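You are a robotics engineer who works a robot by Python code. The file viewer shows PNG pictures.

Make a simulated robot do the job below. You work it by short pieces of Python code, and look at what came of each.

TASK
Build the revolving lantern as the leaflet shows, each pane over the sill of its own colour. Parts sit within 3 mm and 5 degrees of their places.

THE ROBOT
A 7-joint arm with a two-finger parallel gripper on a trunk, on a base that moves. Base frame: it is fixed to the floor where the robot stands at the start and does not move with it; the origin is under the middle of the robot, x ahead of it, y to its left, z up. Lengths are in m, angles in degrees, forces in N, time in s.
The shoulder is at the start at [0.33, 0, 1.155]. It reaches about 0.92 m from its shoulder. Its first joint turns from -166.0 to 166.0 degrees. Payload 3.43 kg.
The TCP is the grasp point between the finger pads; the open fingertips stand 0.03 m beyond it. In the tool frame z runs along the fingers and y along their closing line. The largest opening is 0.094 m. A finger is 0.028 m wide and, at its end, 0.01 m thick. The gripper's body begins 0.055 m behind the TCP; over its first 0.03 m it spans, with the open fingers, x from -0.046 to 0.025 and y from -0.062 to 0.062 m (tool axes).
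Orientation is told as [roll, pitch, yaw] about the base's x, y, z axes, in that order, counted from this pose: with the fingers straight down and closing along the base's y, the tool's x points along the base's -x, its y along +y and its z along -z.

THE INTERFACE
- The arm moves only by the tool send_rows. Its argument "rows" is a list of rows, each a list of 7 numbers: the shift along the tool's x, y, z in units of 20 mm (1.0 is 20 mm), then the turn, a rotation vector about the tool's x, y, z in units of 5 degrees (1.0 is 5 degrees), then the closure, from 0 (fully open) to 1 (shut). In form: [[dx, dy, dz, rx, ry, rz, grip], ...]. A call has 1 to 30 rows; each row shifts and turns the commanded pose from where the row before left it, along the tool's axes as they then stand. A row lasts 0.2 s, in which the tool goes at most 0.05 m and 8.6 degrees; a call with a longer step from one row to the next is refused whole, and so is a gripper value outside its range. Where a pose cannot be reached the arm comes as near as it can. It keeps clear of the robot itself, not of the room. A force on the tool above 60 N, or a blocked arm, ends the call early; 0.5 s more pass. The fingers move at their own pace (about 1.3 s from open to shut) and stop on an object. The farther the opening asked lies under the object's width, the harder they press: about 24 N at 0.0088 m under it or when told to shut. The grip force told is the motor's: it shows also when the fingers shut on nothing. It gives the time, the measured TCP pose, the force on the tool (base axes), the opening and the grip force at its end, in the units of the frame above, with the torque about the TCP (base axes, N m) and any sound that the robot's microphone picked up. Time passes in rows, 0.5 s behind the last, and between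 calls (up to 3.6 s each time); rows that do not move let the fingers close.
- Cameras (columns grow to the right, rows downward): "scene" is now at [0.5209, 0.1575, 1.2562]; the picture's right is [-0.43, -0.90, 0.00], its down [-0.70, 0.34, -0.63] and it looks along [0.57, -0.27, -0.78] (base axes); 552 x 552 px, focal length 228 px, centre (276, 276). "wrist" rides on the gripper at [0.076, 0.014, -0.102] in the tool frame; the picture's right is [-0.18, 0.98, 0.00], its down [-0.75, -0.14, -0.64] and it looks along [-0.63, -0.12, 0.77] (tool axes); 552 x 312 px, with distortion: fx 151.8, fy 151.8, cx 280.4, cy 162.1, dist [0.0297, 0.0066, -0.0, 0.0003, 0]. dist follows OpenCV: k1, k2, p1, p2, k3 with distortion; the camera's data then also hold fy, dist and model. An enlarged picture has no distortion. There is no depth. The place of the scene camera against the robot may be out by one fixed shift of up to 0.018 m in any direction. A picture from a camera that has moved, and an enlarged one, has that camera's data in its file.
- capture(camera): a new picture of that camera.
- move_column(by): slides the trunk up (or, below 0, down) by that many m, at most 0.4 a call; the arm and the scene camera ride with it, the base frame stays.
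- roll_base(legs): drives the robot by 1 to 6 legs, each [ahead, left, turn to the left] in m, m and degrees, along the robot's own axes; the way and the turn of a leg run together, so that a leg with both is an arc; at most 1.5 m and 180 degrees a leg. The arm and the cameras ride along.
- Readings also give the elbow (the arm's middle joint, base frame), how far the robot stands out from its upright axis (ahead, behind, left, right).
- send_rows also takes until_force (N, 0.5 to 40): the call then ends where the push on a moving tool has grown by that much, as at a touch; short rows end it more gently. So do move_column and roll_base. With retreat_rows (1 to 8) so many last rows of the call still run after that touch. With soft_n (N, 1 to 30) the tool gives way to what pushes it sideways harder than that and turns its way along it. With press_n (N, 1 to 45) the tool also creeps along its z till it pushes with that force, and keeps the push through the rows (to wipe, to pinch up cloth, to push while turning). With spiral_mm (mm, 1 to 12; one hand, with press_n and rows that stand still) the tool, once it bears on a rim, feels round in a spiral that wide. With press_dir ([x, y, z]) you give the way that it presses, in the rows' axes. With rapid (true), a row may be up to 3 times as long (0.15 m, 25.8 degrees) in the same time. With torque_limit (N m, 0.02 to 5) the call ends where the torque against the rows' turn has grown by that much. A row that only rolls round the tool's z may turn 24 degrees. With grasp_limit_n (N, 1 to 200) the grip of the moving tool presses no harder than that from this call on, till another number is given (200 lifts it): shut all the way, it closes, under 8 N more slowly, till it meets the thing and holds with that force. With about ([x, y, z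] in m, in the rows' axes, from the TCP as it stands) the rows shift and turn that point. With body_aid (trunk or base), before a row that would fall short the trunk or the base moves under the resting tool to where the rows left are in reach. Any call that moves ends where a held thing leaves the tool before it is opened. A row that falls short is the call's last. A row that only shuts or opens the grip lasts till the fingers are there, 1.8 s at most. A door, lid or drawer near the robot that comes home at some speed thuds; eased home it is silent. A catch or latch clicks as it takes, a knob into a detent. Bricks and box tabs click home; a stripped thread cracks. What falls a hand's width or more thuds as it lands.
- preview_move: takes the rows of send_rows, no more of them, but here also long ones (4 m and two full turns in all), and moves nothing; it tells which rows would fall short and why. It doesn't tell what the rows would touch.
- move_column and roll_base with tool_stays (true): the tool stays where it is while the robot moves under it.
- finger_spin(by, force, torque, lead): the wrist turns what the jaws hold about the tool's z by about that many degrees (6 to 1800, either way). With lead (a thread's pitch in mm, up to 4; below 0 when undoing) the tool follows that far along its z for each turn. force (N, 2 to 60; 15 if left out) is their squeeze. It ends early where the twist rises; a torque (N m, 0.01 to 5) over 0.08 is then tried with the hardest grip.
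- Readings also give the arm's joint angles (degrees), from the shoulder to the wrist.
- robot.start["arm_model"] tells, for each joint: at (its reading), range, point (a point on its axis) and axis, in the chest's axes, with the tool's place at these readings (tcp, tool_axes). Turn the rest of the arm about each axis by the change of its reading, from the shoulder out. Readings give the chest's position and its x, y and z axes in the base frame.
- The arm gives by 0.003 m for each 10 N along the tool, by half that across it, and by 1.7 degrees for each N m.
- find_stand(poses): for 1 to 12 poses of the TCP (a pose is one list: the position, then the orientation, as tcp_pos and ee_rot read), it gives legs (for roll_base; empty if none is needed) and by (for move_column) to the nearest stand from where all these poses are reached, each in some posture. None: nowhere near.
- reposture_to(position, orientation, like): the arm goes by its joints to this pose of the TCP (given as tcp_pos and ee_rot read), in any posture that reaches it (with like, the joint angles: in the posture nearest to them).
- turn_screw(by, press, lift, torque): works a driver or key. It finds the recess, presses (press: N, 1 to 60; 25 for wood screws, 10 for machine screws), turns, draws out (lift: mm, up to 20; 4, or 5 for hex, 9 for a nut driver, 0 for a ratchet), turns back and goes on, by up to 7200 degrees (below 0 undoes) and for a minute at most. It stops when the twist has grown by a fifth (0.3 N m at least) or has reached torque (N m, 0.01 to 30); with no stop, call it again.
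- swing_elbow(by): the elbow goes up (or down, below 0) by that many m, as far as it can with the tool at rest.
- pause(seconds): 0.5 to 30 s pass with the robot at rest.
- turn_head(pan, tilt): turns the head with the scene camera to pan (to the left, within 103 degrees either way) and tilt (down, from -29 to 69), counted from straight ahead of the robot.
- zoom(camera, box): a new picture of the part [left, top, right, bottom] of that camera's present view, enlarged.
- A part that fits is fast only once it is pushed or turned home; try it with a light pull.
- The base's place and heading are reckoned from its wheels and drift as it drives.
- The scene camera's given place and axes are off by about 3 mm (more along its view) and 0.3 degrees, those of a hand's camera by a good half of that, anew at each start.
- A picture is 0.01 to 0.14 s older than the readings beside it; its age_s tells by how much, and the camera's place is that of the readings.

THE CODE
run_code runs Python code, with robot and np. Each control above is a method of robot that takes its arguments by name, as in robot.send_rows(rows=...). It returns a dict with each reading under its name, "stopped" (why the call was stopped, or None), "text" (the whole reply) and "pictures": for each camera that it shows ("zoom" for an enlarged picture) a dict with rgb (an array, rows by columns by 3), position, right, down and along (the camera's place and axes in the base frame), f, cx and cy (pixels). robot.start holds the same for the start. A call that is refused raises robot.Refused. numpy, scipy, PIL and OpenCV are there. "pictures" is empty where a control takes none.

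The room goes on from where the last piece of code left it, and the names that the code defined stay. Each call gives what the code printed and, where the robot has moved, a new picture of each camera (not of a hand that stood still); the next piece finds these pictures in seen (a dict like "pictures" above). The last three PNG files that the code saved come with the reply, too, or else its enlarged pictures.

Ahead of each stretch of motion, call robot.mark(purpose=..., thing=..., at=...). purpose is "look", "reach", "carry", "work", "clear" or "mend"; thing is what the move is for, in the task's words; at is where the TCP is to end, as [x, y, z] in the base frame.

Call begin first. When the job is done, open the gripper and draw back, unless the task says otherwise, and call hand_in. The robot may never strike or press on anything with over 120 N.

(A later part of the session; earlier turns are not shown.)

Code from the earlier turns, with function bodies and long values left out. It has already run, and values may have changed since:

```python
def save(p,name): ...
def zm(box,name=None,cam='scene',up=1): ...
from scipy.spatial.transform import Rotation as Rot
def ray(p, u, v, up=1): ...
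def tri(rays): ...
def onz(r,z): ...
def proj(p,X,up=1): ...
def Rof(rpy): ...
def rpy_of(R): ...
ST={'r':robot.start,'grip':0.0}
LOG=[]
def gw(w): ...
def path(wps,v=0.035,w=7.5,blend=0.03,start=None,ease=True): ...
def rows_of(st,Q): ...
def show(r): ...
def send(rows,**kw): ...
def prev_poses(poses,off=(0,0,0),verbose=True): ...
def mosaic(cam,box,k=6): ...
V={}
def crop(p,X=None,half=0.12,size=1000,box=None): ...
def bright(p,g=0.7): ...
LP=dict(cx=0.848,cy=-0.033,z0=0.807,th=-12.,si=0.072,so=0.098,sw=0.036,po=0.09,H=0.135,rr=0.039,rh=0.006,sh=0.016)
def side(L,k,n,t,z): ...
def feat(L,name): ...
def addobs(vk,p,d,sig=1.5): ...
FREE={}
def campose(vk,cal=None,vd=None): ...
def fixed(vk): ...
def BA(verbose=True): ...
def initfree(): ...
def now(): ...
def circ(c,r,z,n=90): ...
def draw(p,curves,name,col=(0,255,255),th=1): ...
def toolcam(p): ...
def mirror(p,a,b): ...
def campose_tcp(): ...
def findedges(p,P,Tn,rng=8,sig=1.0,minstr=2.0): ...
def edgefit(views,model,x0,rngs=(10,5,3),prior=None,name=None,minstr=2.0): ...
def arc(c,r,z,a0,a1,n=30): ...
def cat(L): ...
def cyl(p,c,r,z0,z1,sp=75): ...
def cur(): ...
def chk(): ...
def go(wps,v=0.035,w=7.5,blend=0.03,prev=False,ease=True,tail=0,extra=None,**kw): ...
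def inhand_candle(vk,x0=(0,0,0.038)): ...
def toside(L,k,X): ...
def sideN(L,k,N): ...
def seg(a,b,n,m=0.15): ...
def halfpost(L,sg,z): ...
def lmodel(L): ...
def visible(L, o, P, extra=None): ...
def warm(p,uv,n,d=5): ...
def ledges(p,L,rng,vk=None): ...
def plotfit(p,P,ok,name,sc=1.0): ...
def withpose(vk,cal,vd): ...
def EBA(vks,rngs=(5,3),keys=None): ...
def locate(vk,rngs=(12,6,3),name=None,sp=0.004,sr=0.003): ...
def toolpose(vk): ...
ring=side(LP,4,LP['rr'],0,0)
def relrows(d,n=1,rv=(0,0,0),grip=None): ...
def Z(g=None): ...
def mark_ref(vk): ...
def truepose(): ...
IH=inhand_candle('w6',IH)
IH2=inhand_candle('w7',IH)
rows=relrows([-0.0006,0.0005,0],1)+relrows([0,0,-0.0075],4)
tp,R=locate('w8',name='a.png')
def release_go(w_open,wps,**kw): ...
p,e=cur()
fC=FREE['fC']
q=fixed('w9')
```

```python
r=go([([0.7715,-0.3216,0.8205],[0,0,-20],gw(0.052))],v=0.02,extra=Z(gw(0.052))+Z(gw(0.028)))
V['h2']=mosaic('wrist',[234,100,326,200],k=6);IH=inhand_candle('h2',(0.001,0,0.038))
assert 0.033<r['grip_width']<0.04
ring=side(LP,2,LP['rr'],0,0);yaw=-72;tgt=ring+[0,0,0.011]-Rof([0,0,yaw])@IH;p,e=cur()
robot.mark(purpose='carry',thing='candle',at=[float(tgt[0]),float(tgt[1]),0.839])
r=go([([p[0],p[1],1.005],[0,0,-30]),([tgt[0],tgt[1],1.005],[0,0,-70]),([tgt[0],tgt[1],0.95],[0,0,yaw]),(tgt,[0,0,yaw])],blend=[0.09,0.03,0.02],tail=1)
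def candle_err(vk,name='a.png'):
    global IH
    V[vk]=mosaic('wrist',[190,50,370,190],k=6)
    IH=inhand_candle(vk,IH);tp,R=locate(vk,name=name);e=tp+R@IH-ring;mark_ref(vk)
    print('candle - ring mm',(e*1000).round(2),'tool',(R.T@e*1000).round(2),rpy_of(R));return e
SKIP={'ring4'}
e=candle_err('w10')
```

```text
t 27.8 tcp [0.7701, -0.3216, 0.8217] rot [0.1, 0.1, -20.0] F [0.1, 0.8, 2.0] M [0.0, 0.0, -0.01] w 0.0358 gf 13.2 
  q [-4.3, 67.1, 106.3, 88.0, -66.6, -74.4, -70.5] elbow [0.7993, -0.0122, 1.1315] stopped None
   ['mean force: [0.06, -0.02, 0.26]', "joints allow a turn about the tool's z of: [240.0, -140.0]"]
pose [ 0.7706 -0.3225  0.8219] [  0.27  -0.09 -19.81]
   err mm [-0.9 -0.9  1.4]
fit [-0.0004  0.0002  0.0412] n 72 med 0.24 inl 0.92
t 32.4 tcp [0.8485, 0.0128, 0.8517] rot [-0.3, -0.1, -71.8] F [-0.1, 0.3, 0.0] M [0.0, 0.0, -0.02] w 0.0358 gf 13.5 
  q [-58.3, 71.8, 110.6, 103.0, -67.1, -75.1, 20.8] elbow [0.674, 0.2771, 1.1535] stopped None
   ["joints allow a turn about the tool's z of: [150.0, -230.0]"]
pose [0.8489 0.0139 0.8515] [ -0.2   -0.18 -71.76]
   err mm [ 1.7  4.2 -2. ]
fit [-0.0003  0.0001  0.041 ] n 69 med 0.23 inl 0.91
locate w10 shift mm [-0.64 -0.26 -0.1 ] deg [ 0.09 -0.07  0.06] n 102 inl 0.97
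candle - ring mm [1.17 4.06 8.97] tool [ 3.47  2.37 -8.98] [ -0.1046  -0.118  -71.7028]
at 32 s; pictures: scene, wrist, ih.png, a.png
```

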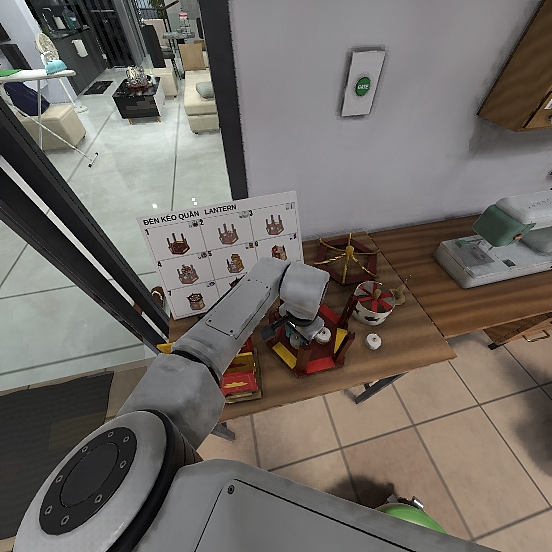

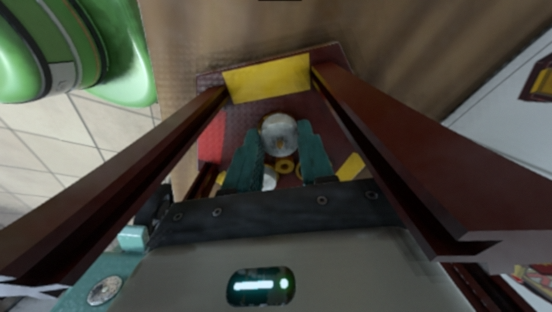

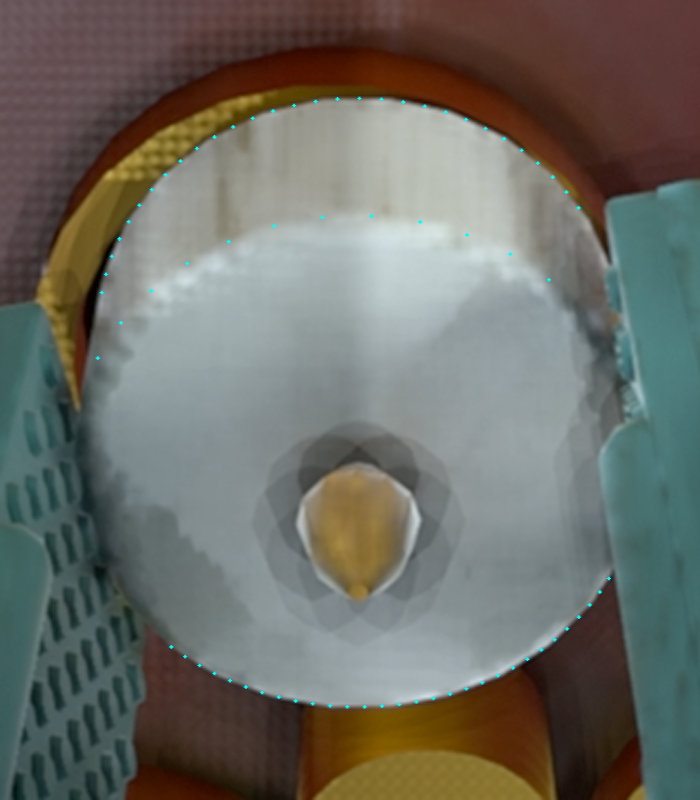

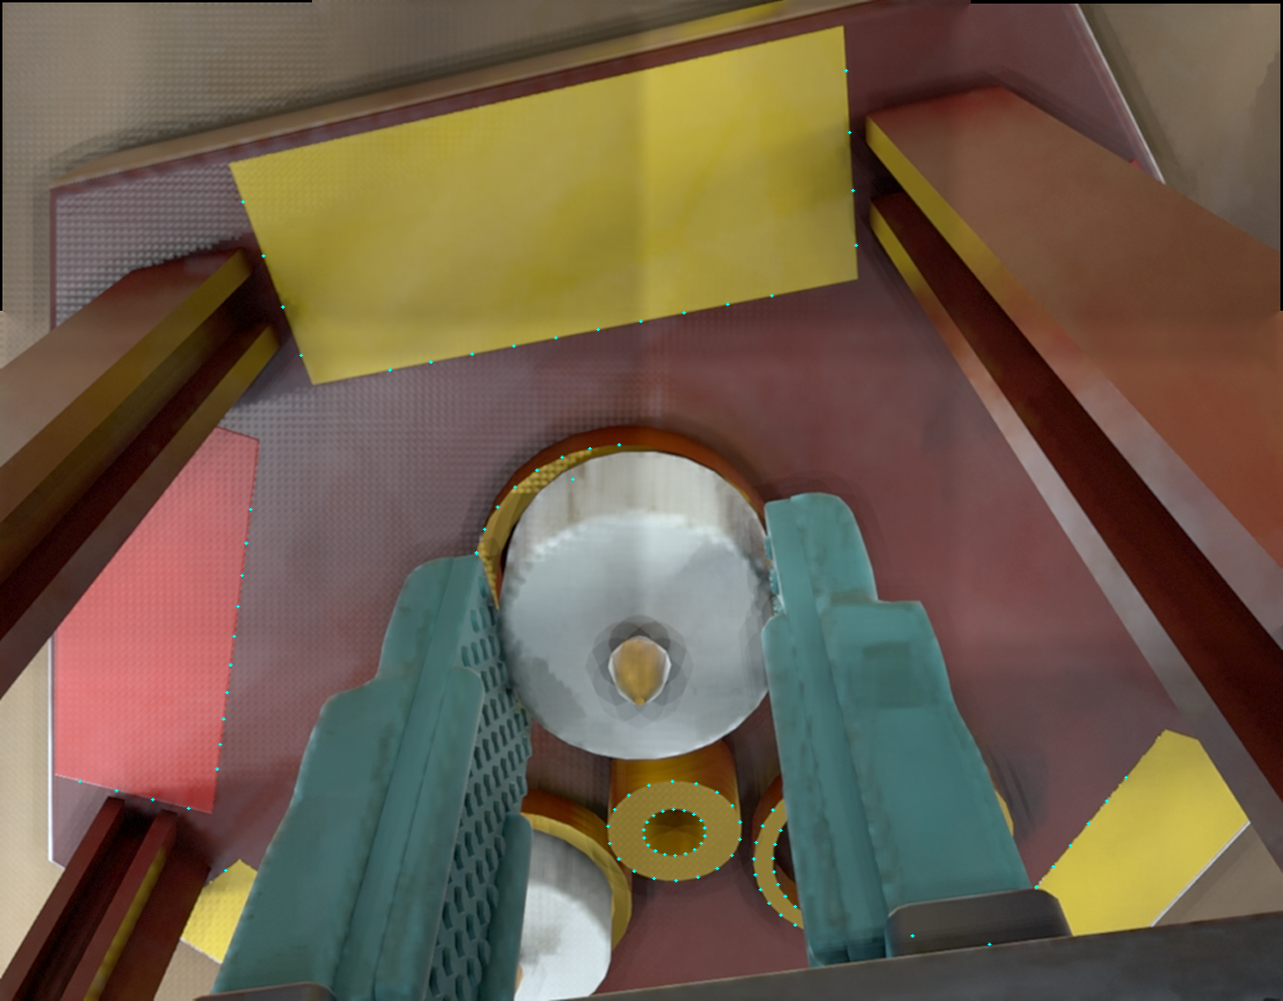

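```python
CMD={}
def send(rows,**kw):
    if 'p' not in CMD: p,e=cur();CMD.update(p=p,R=Rof(e))
    r=robot.send_rows(rows=rows,**kw);ST['r']=r;ST['grip']=rows[-1][6];LOG.append((rows,kw,r));show(r)
    p,R=CMD['p'].copy(),CMD['R'].copy();tr=[(p,R)]
    for row in rows:
        p=p+R@np.array(row[:3])*0.02;R=R@Rot.from_rotvec(np.array(row[3:6])*5,degrees=True).as_matrix();tr.append((p,R))
    t,e=cur()
    if r['stopped'] or 'press_n' in kw or 'soft_n' in kw:
        best=None
        for (a,Ra),(b,Rb) in zip(tr[:-1],tr[1:]):
            d=b-a;s=np.clip((t-CMD.get('e',0)-a)@d/max(d@d,1e-12),0,1);q=a+s*d;dist=np.linalg.norm(q-t+CMD.get('e',0))
            if best is None or dist<best[0]: best=(dist,q,Rb if s>0.5 else Ra)
        p,R=best[1],best[2]
    CMD.update(p=p,R=R,e=t-p)
    print('   meas-cmd mm',((t-p)*1000).round(1),'deg',Rot.from_matrix(Rof(e)@R.T).as_rotvec(degrees=True).round(2))
    return r
r=send(relrows([-e[0],-e[1],-0.0005],2))
e=candle_err('w11')
```

```text
t 33.2 tcp [0.8462, 0.0079, 0.8504] rot [-0.3, -0.1, -71.8] F [0.0, 0.3, 0.7] M [0.03, 0.0, 0.0] w 0.0358 gf 13.6 
  q [-57.7, 71.5, 110.5, 103.2, -66.8, -75.4, 19.9] elbow [0.6759, 0.2731, 1.152] stopped None
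   ["joints allow a turn about the tool's z of: [160.0, -230.0]"]
   meas-cmd mm [ 0.3 -1.8 -0.8] deg [ 0.06  0.   -0.04]
fit [-0.0003  0.0002  0.0409] n 67 med 0.21 inl 0.96
locate w11 shift mm [-1.17 -0.43  0.71] deg [-0.01 -0.02  0.06] n 133 inl 0.96
candle - ring mm [-0.35 -2.16  8.69] tool [-1.96 -1.03 -8.68] [ -0.1703  -0.1377 -71.7354]
at 33 s; pictures: scene, wrist, ih.png, a.png
```

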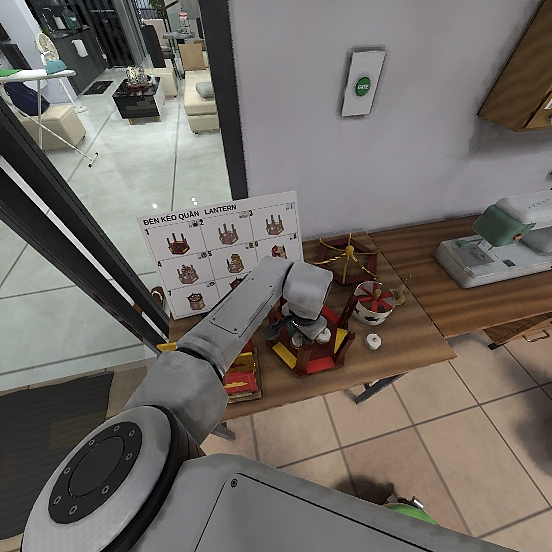

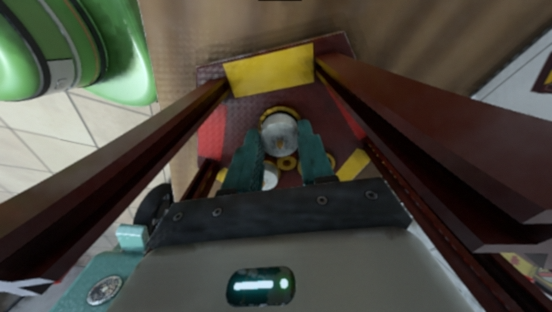

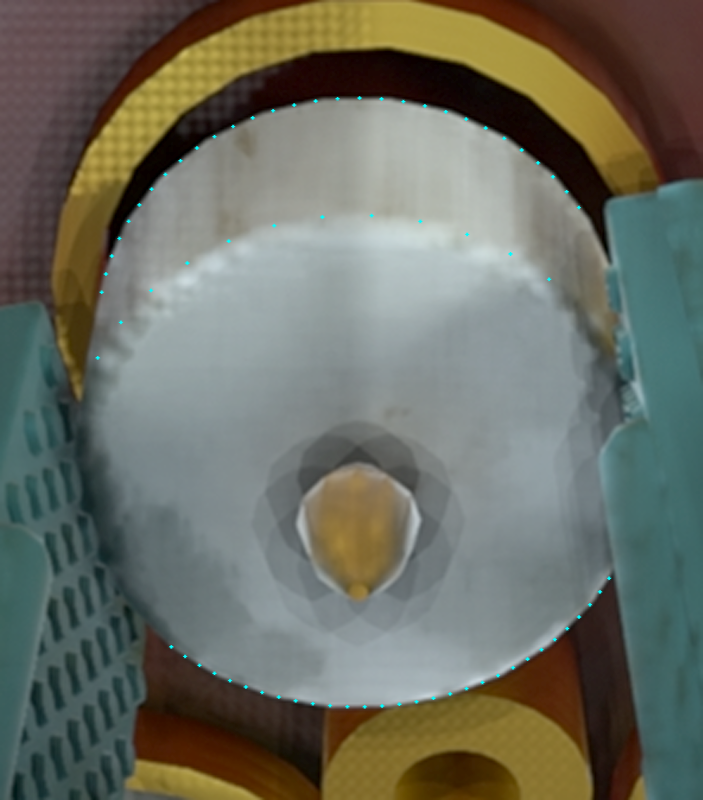

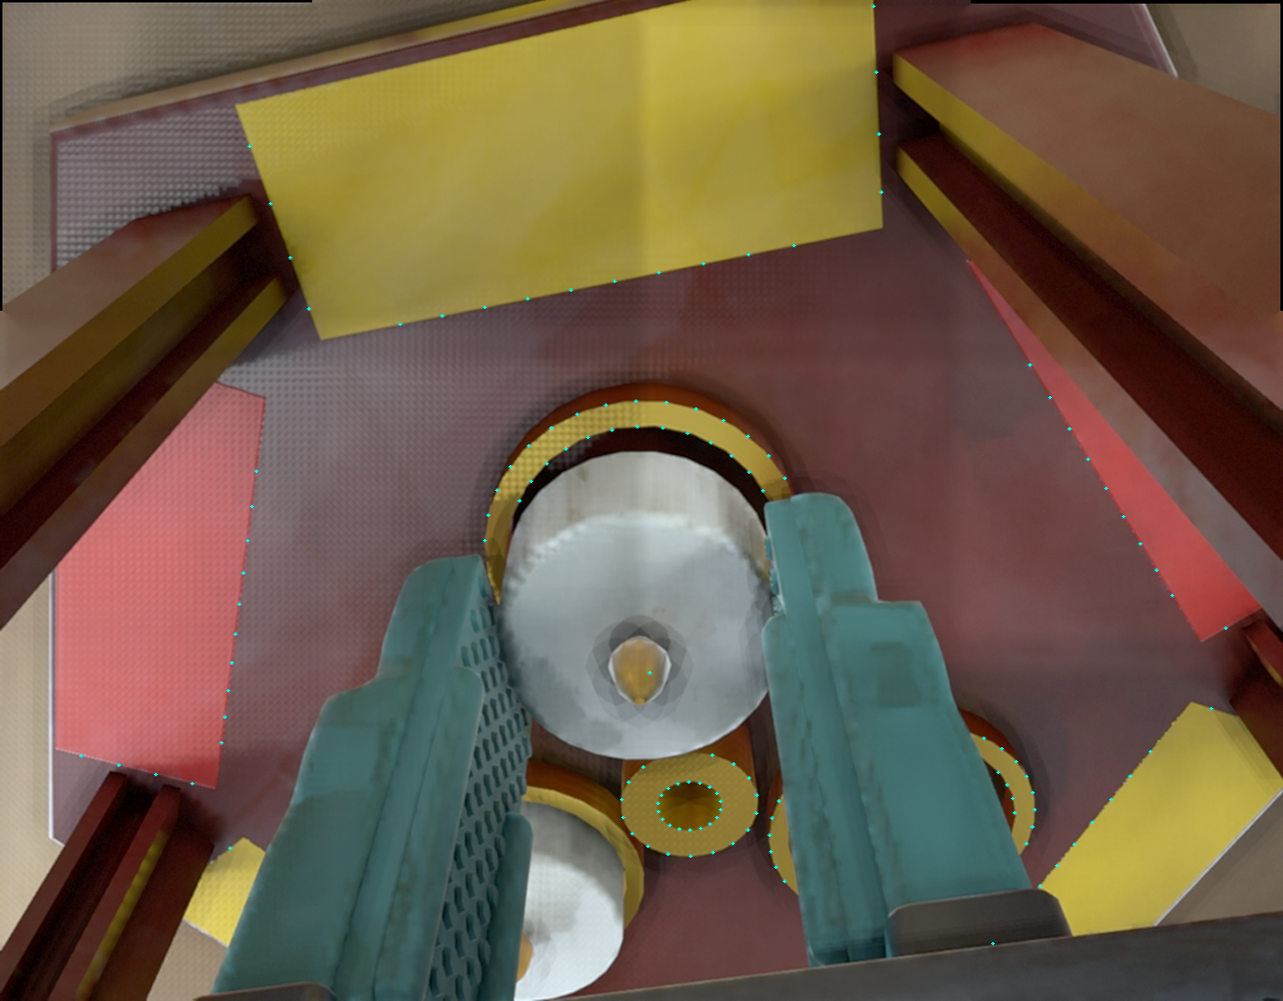

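```python
tp,R=toolpose('w11');CMD.update(p=cur()[0],e=np.zeros(3))
r=send(relrows([-e[0],-e[1],-0.0005],2)+Z())
e=candle_err('w12')
```

```text
t 33.8 tcp [0.8464, 0.0079, 0.8505] rot [-0.3, -0.1, -71.8] F [-0.5, -0.3, -0.2] M [-0.01, -0.03, -0.03] w 0.0358 gf 13.6 
  q [-58.1, 71.6, 110.7, 103.5, -66.8, -75.4, 20.0] elbow [0.6779, 0.2765, 1.1566] stopped None
   ["joints allow a turn about the tool's z of: [150.0, -230.0]"]
   meas-cmd mm [-2.2 -0.5 -0. ] deg [ 0.13  0.05 -0.06]
fit [-0.0003  0.0002  0.041 ] n 71 med 0.22 inl 0.92
locate w12 shift mm [-0.63  0.06  1.34] deg [-0.05 -0.09  0.09] n 124 inl 0.99
candle - ring mm [-1.43 -0.13  8.85] tool [ 0.3  -1.42 -8.84] [ -0.1485  -0.121  -71.7227]
at 34 s; pictures: scene, wrist, ih.png, a.png
```

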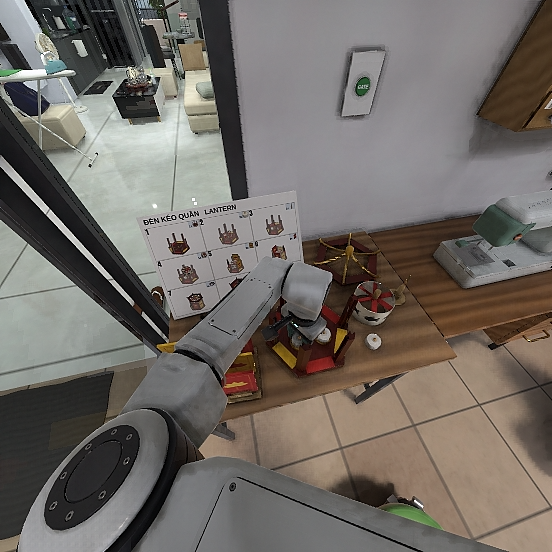

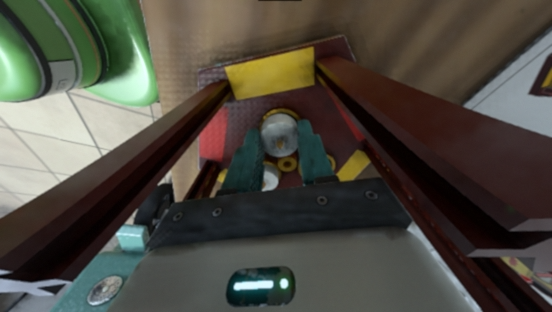

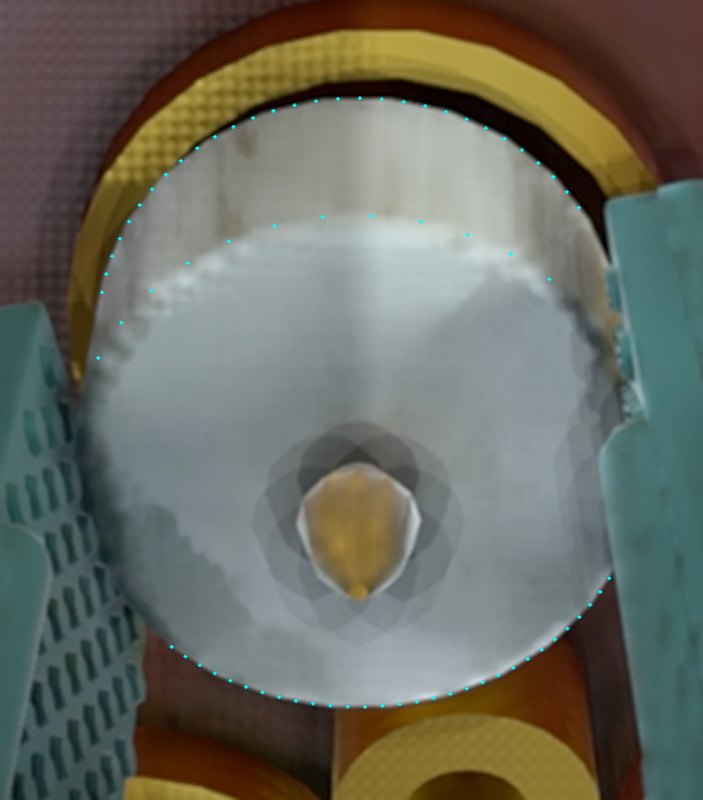

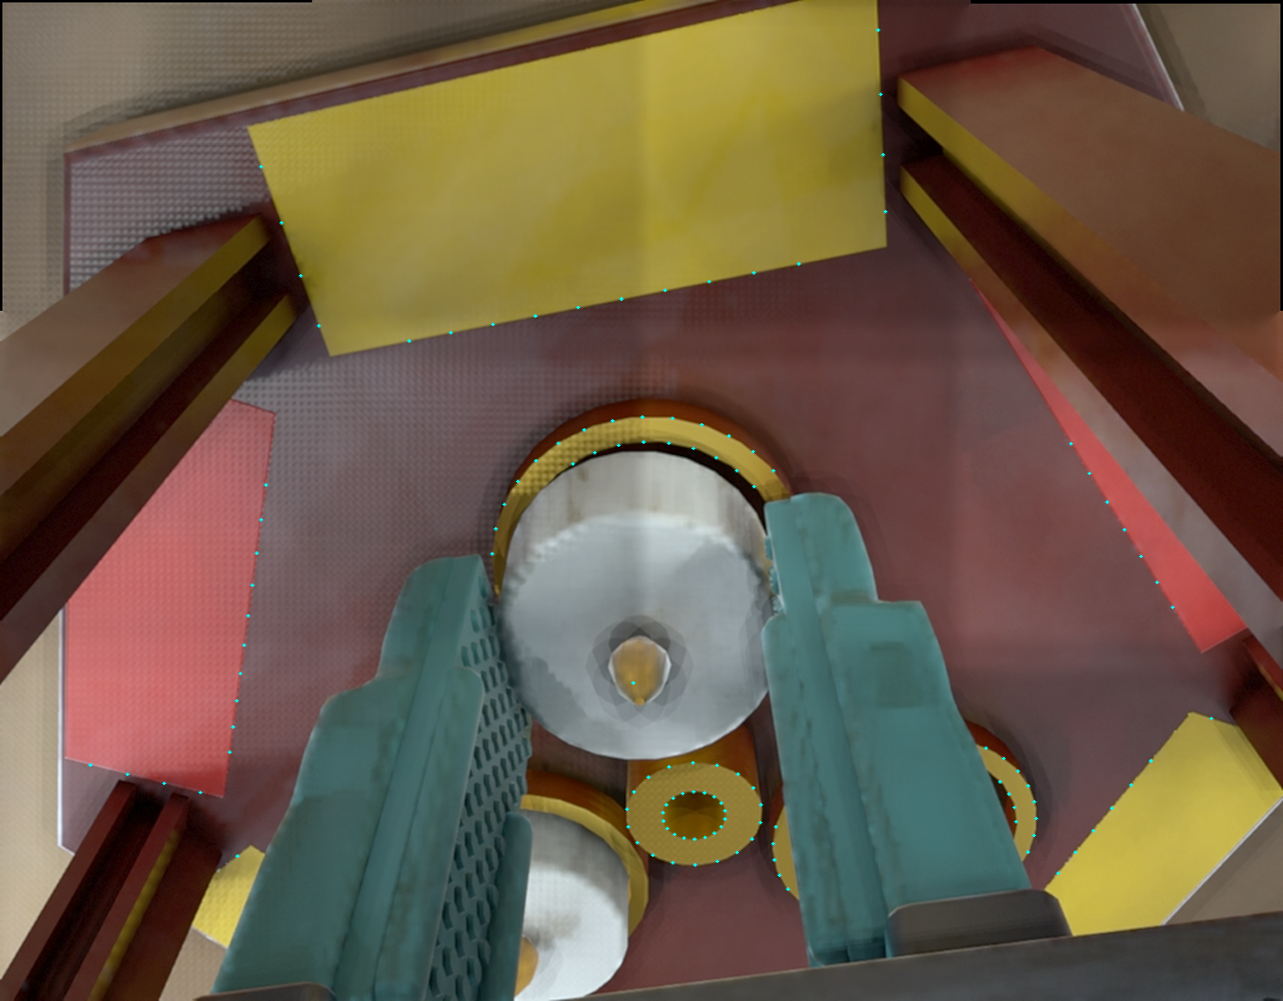

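```python
rows=relrows([-e[0]*0.8,-e[1],-0.001],1)+relrows([0,0,-0.0095],5)
r=send(rows,until_force=4)
e=candle_err('w13')
```

```text
t 36.0 tcp [0.8491, 0.0094, 0.8408] rot [-0.3, -0.1, -71.8] F [-0.8, 0.5, 1.7] M [0.05, 0.02, 0.0] w 0.0358 gf 13.1 
  q [-57.7, 70.7, 111.0, 102.1, -66.1, -74.8, 20.5] elbow [0.6757, 0.2718, 1.1485] stopped stopped in row 6: the force on the tool changed by as much as was asked; the commanded pose now lies on the row's line, as far along as the tool got
   ["joints allow a turn about the tool's z of: [160.0, -230.0]", "stopped in row 6: the force on the tool changed by as much as was asked; the commanded pose now lies on the row's line, as far along as the tool got"]
   meas-cmd mm [-0.2 -1.2  0. ] deg [ 0.03  0.06 -0.08]
fit [-0.0007  0.      0.0415] n 58 med 0.28 inl 0.76
locate w13 shift mm [-1.61 -0.17 -1.33] deg [ 0.06 -0.12  0.11] n 115 inl 0.95
candle - ring mm [ 0.84 -1.16 -0.35] tool [-1.36  0.44  0.35] [ -0.1158  -0.1144 -71.731 ]
at 36 s; pictures: scene, wrist, ih.png, a.png
```

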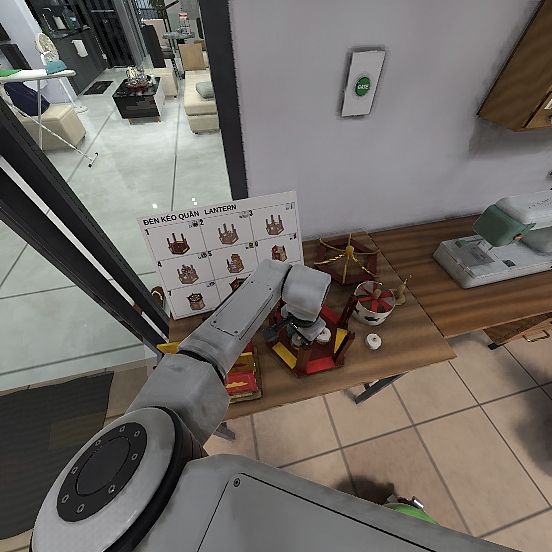

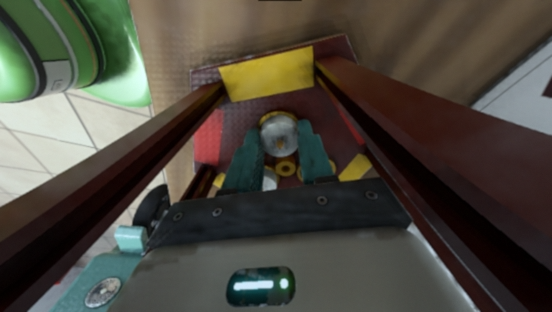

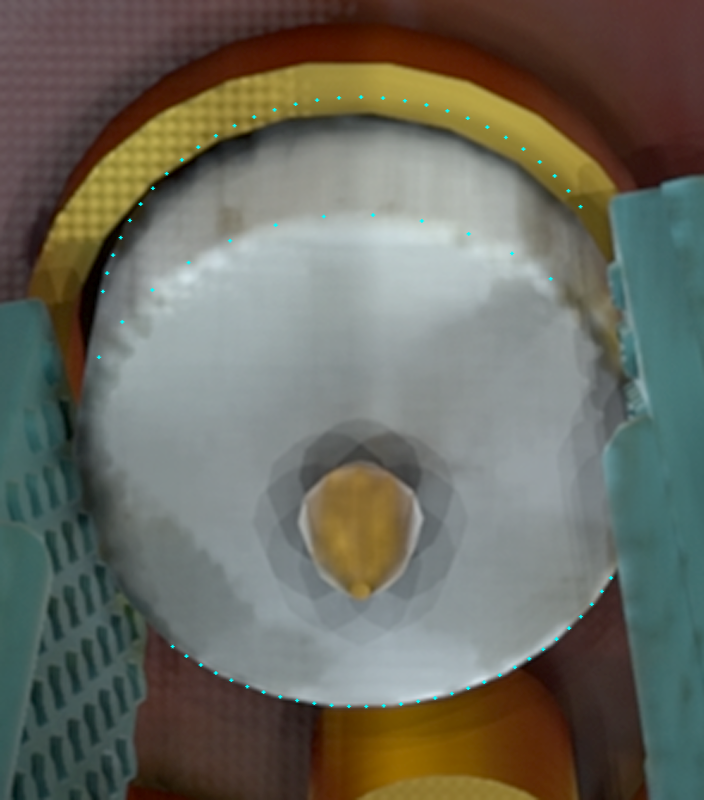

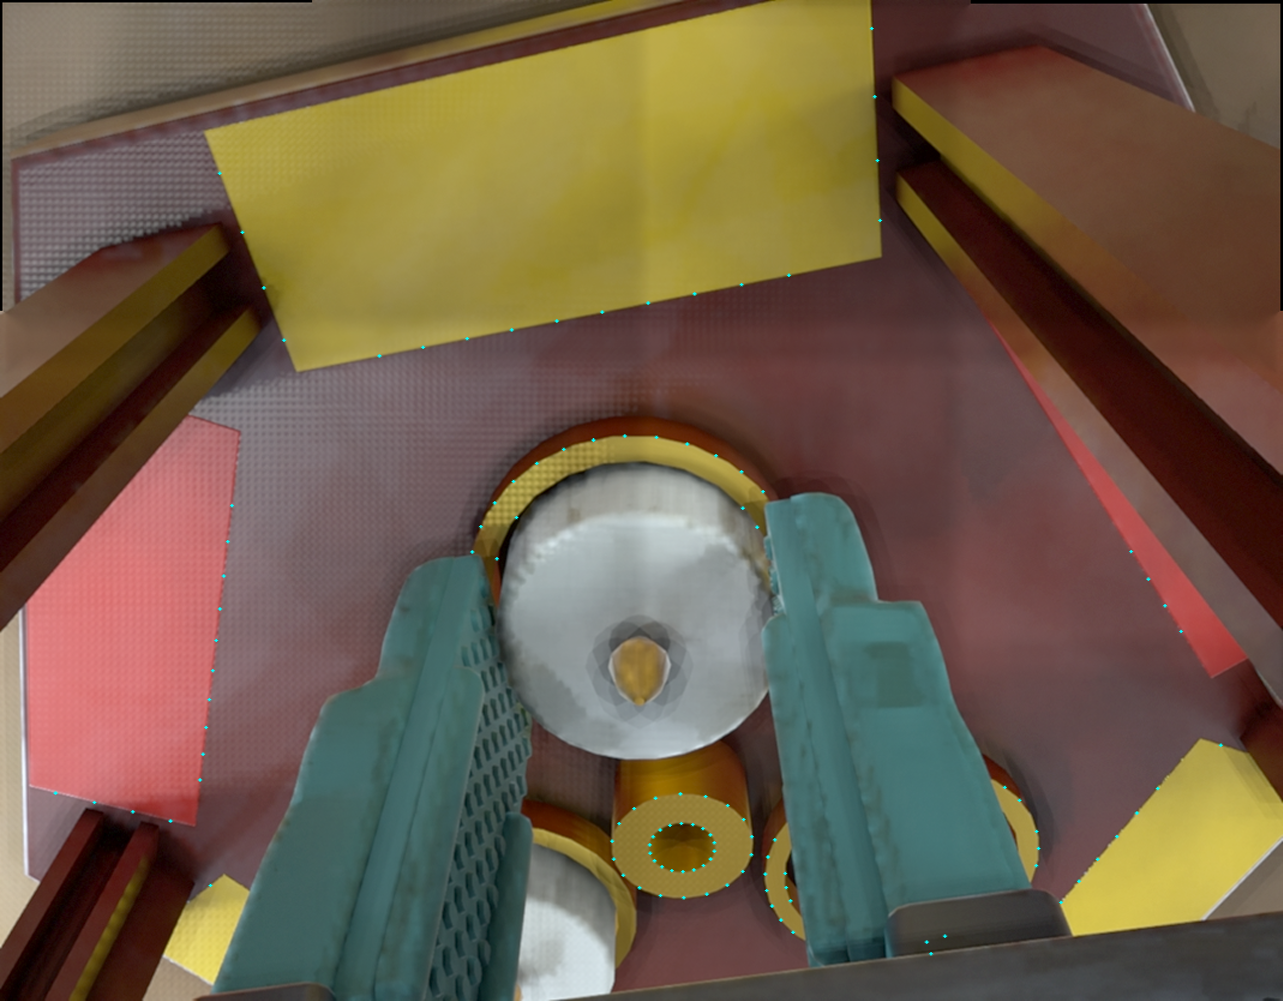

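```python
p,e=cur();fA=FREE['fA']+[0.0008,0,0];print(fA)
robot.mark(purpose='reach',thing='candle',at=[fA[0],fA[1],0.82])
r=release_go(0.050,[([p[0],p[1],0.93],[0,0,-72]),([p[0],p[1],1.0],[0,0,-85]),([0.775,-0.16,1.0],[0,0,-160],gw(0.054)),([fA[0],fA[1],0.90],[0,0,-192]),([fA[0],fA[1],0.8215],[0,0,-192])],blend=[0.02,0.035,0.045,0.02],w=8.3,tail=0)
V['w14']=mosaic('wrist',[234,100,326,200],k=6);IH=inhand_candle('w14',(0,0,0.039))
```

```text
[ 0.7645 -0.1789  0.8063]
t 41.3 tcp [0.761, -0.1794, 0.819] rot [-0.2, 0.5, 167.7] F [-1.1, 0.5, 0.4] M [0.02, -0.01, 0.01] w 0.0537 gf 0.0 
  q [-27.1, 70.9, 117.1, 107.0, -61.9, -71.7, 103.0] elbow [0.7868, 0.1291, 1.1455] stopped None
   ["joints allow a turn about the tool's z of: [80.0, -330.0]"]
   meas-cmd mm [-4.2 -2.  -2.7] deg [ 0.09 -0.46 -0.36]
pose [ 0.7608 -0.1798  0.8188] [ -0.16   0.5  167.73]
   err mm [-3.7 -0.9 -2.7]
fit [ 0.0027 -0.0006  0.0383] n 65 med 0.22 inl 1.0
at 41 s; pictures: scene, wrist, ih.png
```

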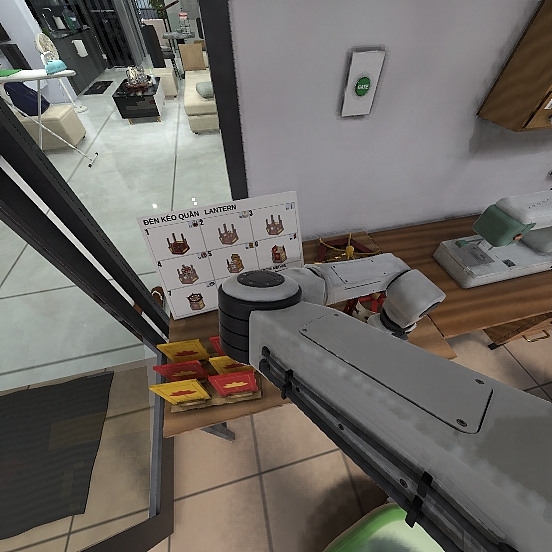

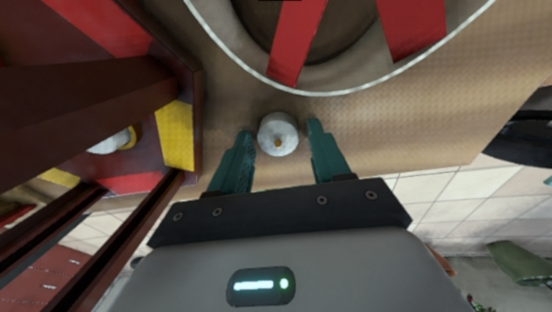

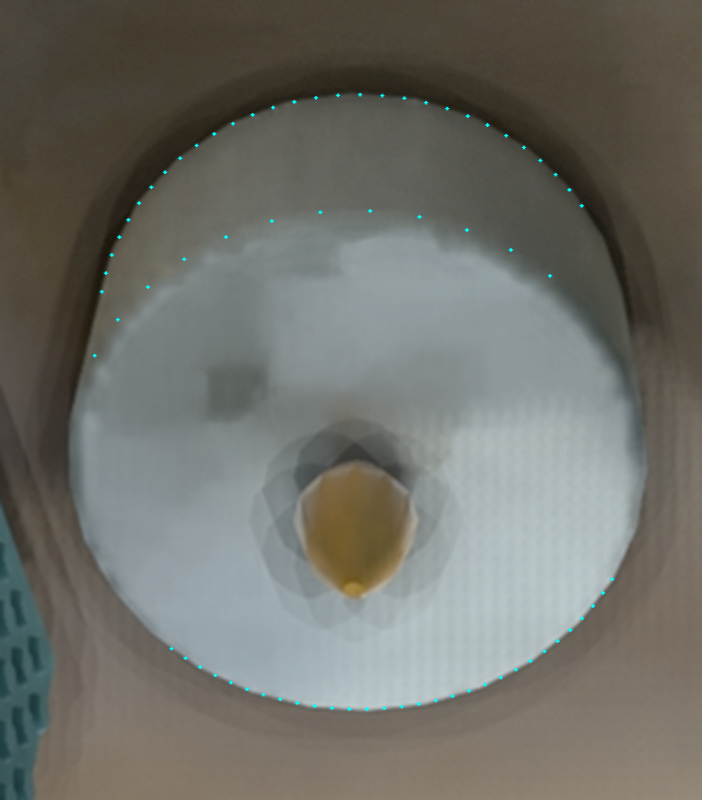

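```python
r=send(Z(gw(0.028)));chk()
V['h3']=mosaic('wrist',[234,100,326,200],k=6);IH=inhand_candle('h3',IH)
assert 0.033<r['grip_width']<0.04
ring=side(LP,0,LP['rr'],0,0);yaw=-192;tgt=ring+[0,0,0.013]-Rof([0,0,yaw])@IH;p,e=cur()
# leaflet: where does it stand relative to the far ring's camera?
f2=fixed('s2');f1=fixed('s1')
for k in('s1','s2'): save(crop(V[k],[1.0,0.1,0.93],0.26,1100),k+'.png')
```

```text
t 42.5 tcp [0.7615, -0.1794, 0.8186] rot [-0.2, 0.5, 167.7] F [0.4, 0.1, 0.3] M [-0.02, -0.01, 0.01] w 0.036 gf 9.9 
  q [-27.1, 70.8, 117.1, 106.8, -61.9, -71.6, 103.2] elbow [0.7854, 0.1242, 1.1459] stopped None
   ['mean force: [0.21, -0.05, -0.21]', "joints allow a turn about the tool's z of: [80.0, -330.0]"]
   meas-cmd mm [-3.4 -2.7 -2.2] deg [ 0.16 -0.43 -0.37]
pose [ 0.7616 -0.1804  0.8193] [ -0.23   0.44 167.71]
fit [0.0023 0.0002 0.0379] n 65 med 0.19 inl 0.98
at 42 s; pictures: scene, wrist, ih.png, s1.png, s2.png
```

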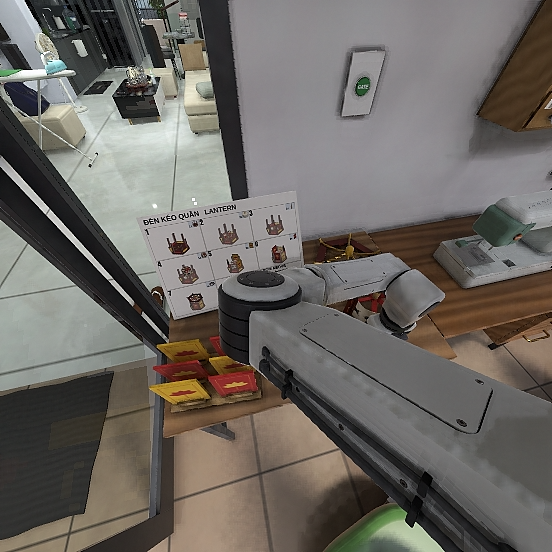

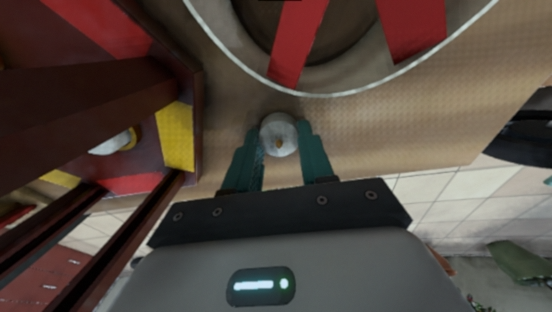

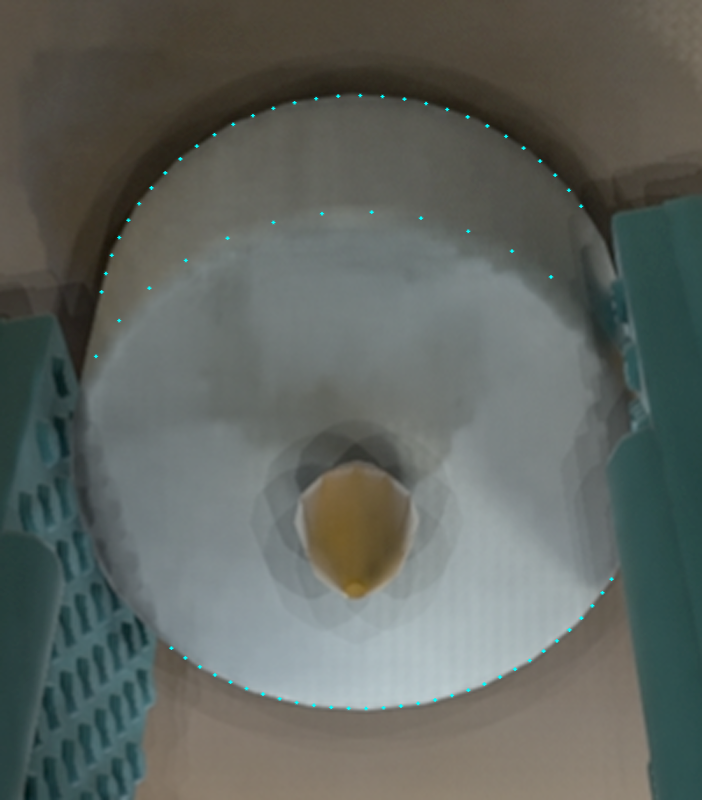

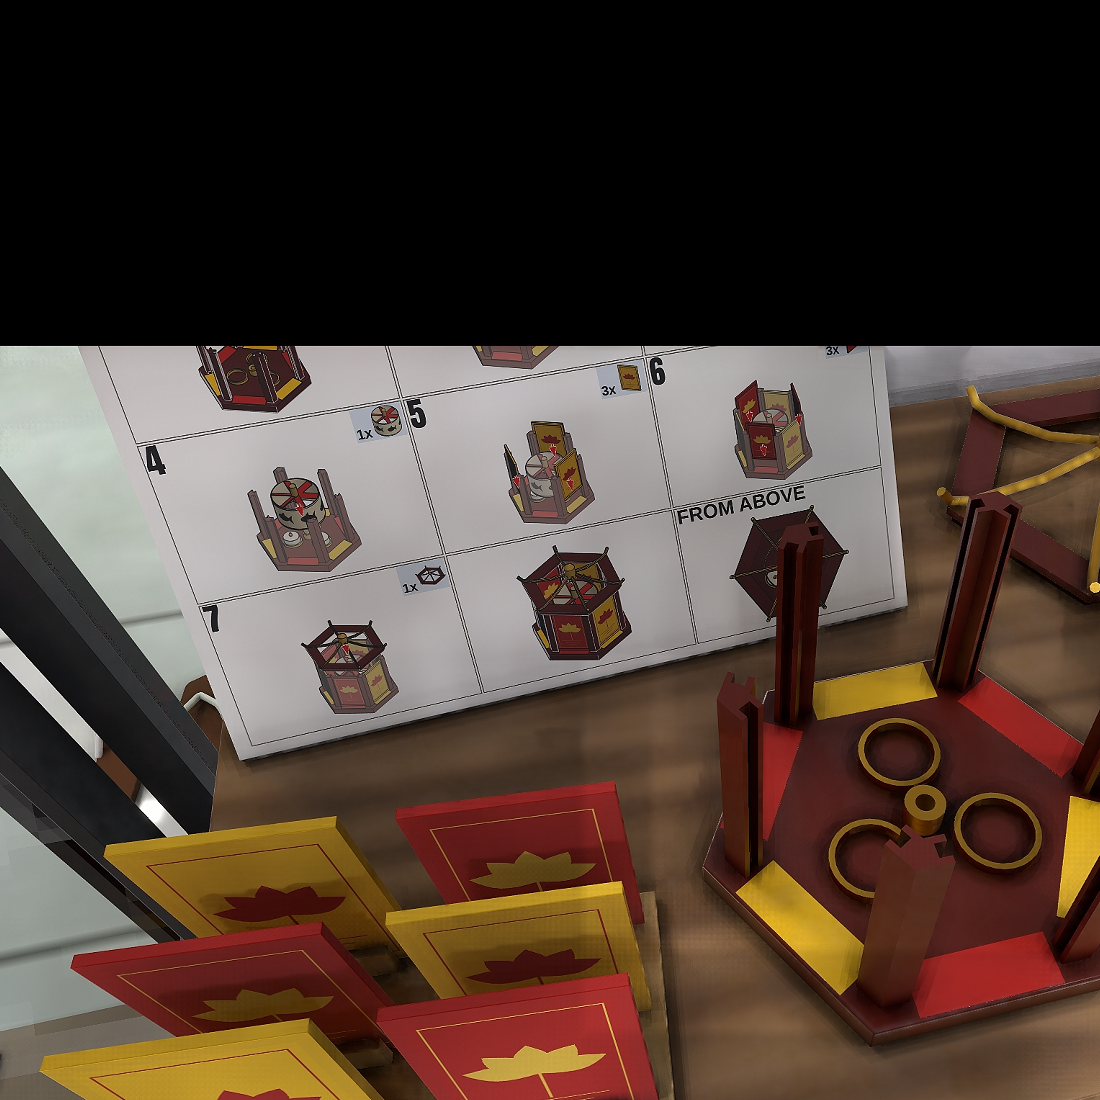

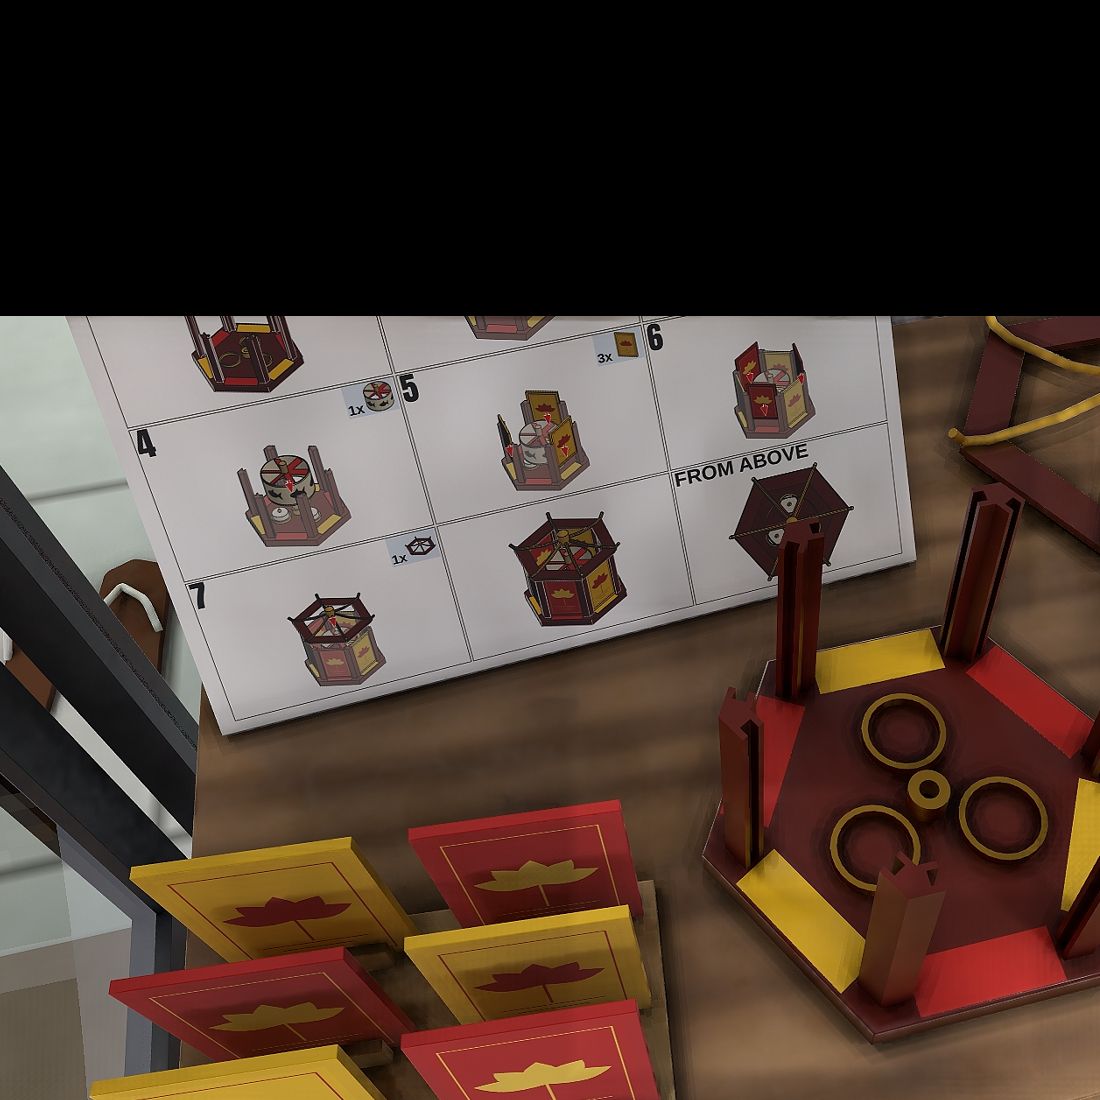

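```python
c1=crop(fixed('s1'),box=None,X=[1.0,0.1,0.93],half=0.26,size=1100)
def fixcrop(c,vk):
    q=dict(c);o,Rc=campose(vk);q.update(position=o,right=Rc[:,0],down=Rc[:,1],along=Rc[:,2]);return q
c1=fixcrop(crop(V['s1'],[1.0,0.1,0.93],0.26,1100),'s1');c2=fixcrop(crop(V['s2'],[1.0,0.1,0.93],0.26,1100),'s2')
print(tri([ray(c1,907,607),ray(c2,915,562)]),tri([ray(c1,240,760),ray(c2,222,735)]))
n0=fixcrop(robot.start['pictures']['scene'],'s0');n1=dict(n0);n1=fixcrop(n1,'s1');n2=fixcrop(n0,'s2')
print('top',tri([ray(n0,275,123),ray(n1,299,141),ray(n2,296,190)]),tri([ray(n0,106,140),ray(n1,107,168),ray(n2,137,218)]))
# door post: vertical, its right edge seen from two stands
for n,uv in[(n0,(0,66)),(n0,(112,232)),(n1,(0,97)),(n1,(120,258)),(n2,(0,95)),(n2,(140,275))]:
    o,d=ray(n,*uv);print(o[:2],np.degrees(np.arctan2(d[1],d[0])))
```

```text
(array([ 1.0053, -0.1086,  0.7886]), [np.float64(0.0001672195873500533), np.float64(0.00016721958734982364)]) (array([1.0721, 0.304 , 0.785 ]), [np.float64(0.0001056257483654414), np.float64(0.00010562574836552487)])
top (array([ 1.1611, -0.1352,  1.0434]), [np.float64(0.0005104858605562026), np.float64(0.0007543214146840357), np.float64(0.0010896788954037292)]) (array([1.2049, 0.2763, 1.051 ]), [np.float64(0.0034798057903006564), np.float64(0.004406327212438133), np.float64(0.001705237208203122)])
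[0.5222 0.1678] 16.449131486081743
[0.5222 0.1678] 17.3476625426091
[0.6524 0.1682] 18.905381873613567
[0.6524 0.1682] 19.5235034967759
[0.6517 0.1682] 18.743795198809714
[0.6517 0.1682] 18.142699571736532
at 42 s; pictures: none, as the robot has not moved
```

```python
robot.mark(purpose='carry',thing='candle',at=[float(tgt[0]),float(tgt[1]),0.839])
r=go([([p[0],p[1],1.005],[0,0,yaw]),([tgt[0],tgt[1],1.005],[0,0,yaw]),(tgt+[0,0,0.015],[0,0,yaw])],blend=[0.04,0.03],tail=0)
SKIP={'ring4','ring2'}
e=candle_err('w15')
```

```text
t 46.2 tcp [0.8986, -0.0334, 0.8631] rot [0.2, -0.2, 168.0] F [0.1, 0.1, 0.2] M [0.02, 0.01, 0.03] w 0.0359 gf 14.4 
  q [-46.7, 73.7, 107.7, 93.9, -72.1, -74.4, 139.8] elbow [0.7296, 0.2322, 1.1681] stopped None
   ["joints allow a turn about the tool's z of: [30.0, -340.0]"]
   meas-cmd mm [-1.7 -1.9 -3.9] deg [ 0.11 -0.12 -0.47]
pose [ 0.898  -0.0346  0.8642] [  0.12  -0.29 167.9 ]
   err mm [ 1.2  1.7 -3.1]
fit [0.0024 0.0002 0.0378] n 66 med 0.24 inl 0.94
locate w15 shift mm [0.02 1.28 0.09] deg [ 0.02 -0.    0.1 ] n 98 inl 0.98
candle - ring mm [ 1.05  2.85 25.13] tool [  0.3   -2.96 -25.14] [  0.1014  -0.2911 167.9939]
at 46 s; pictures: scene, wrist, ih.png, a.png
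```

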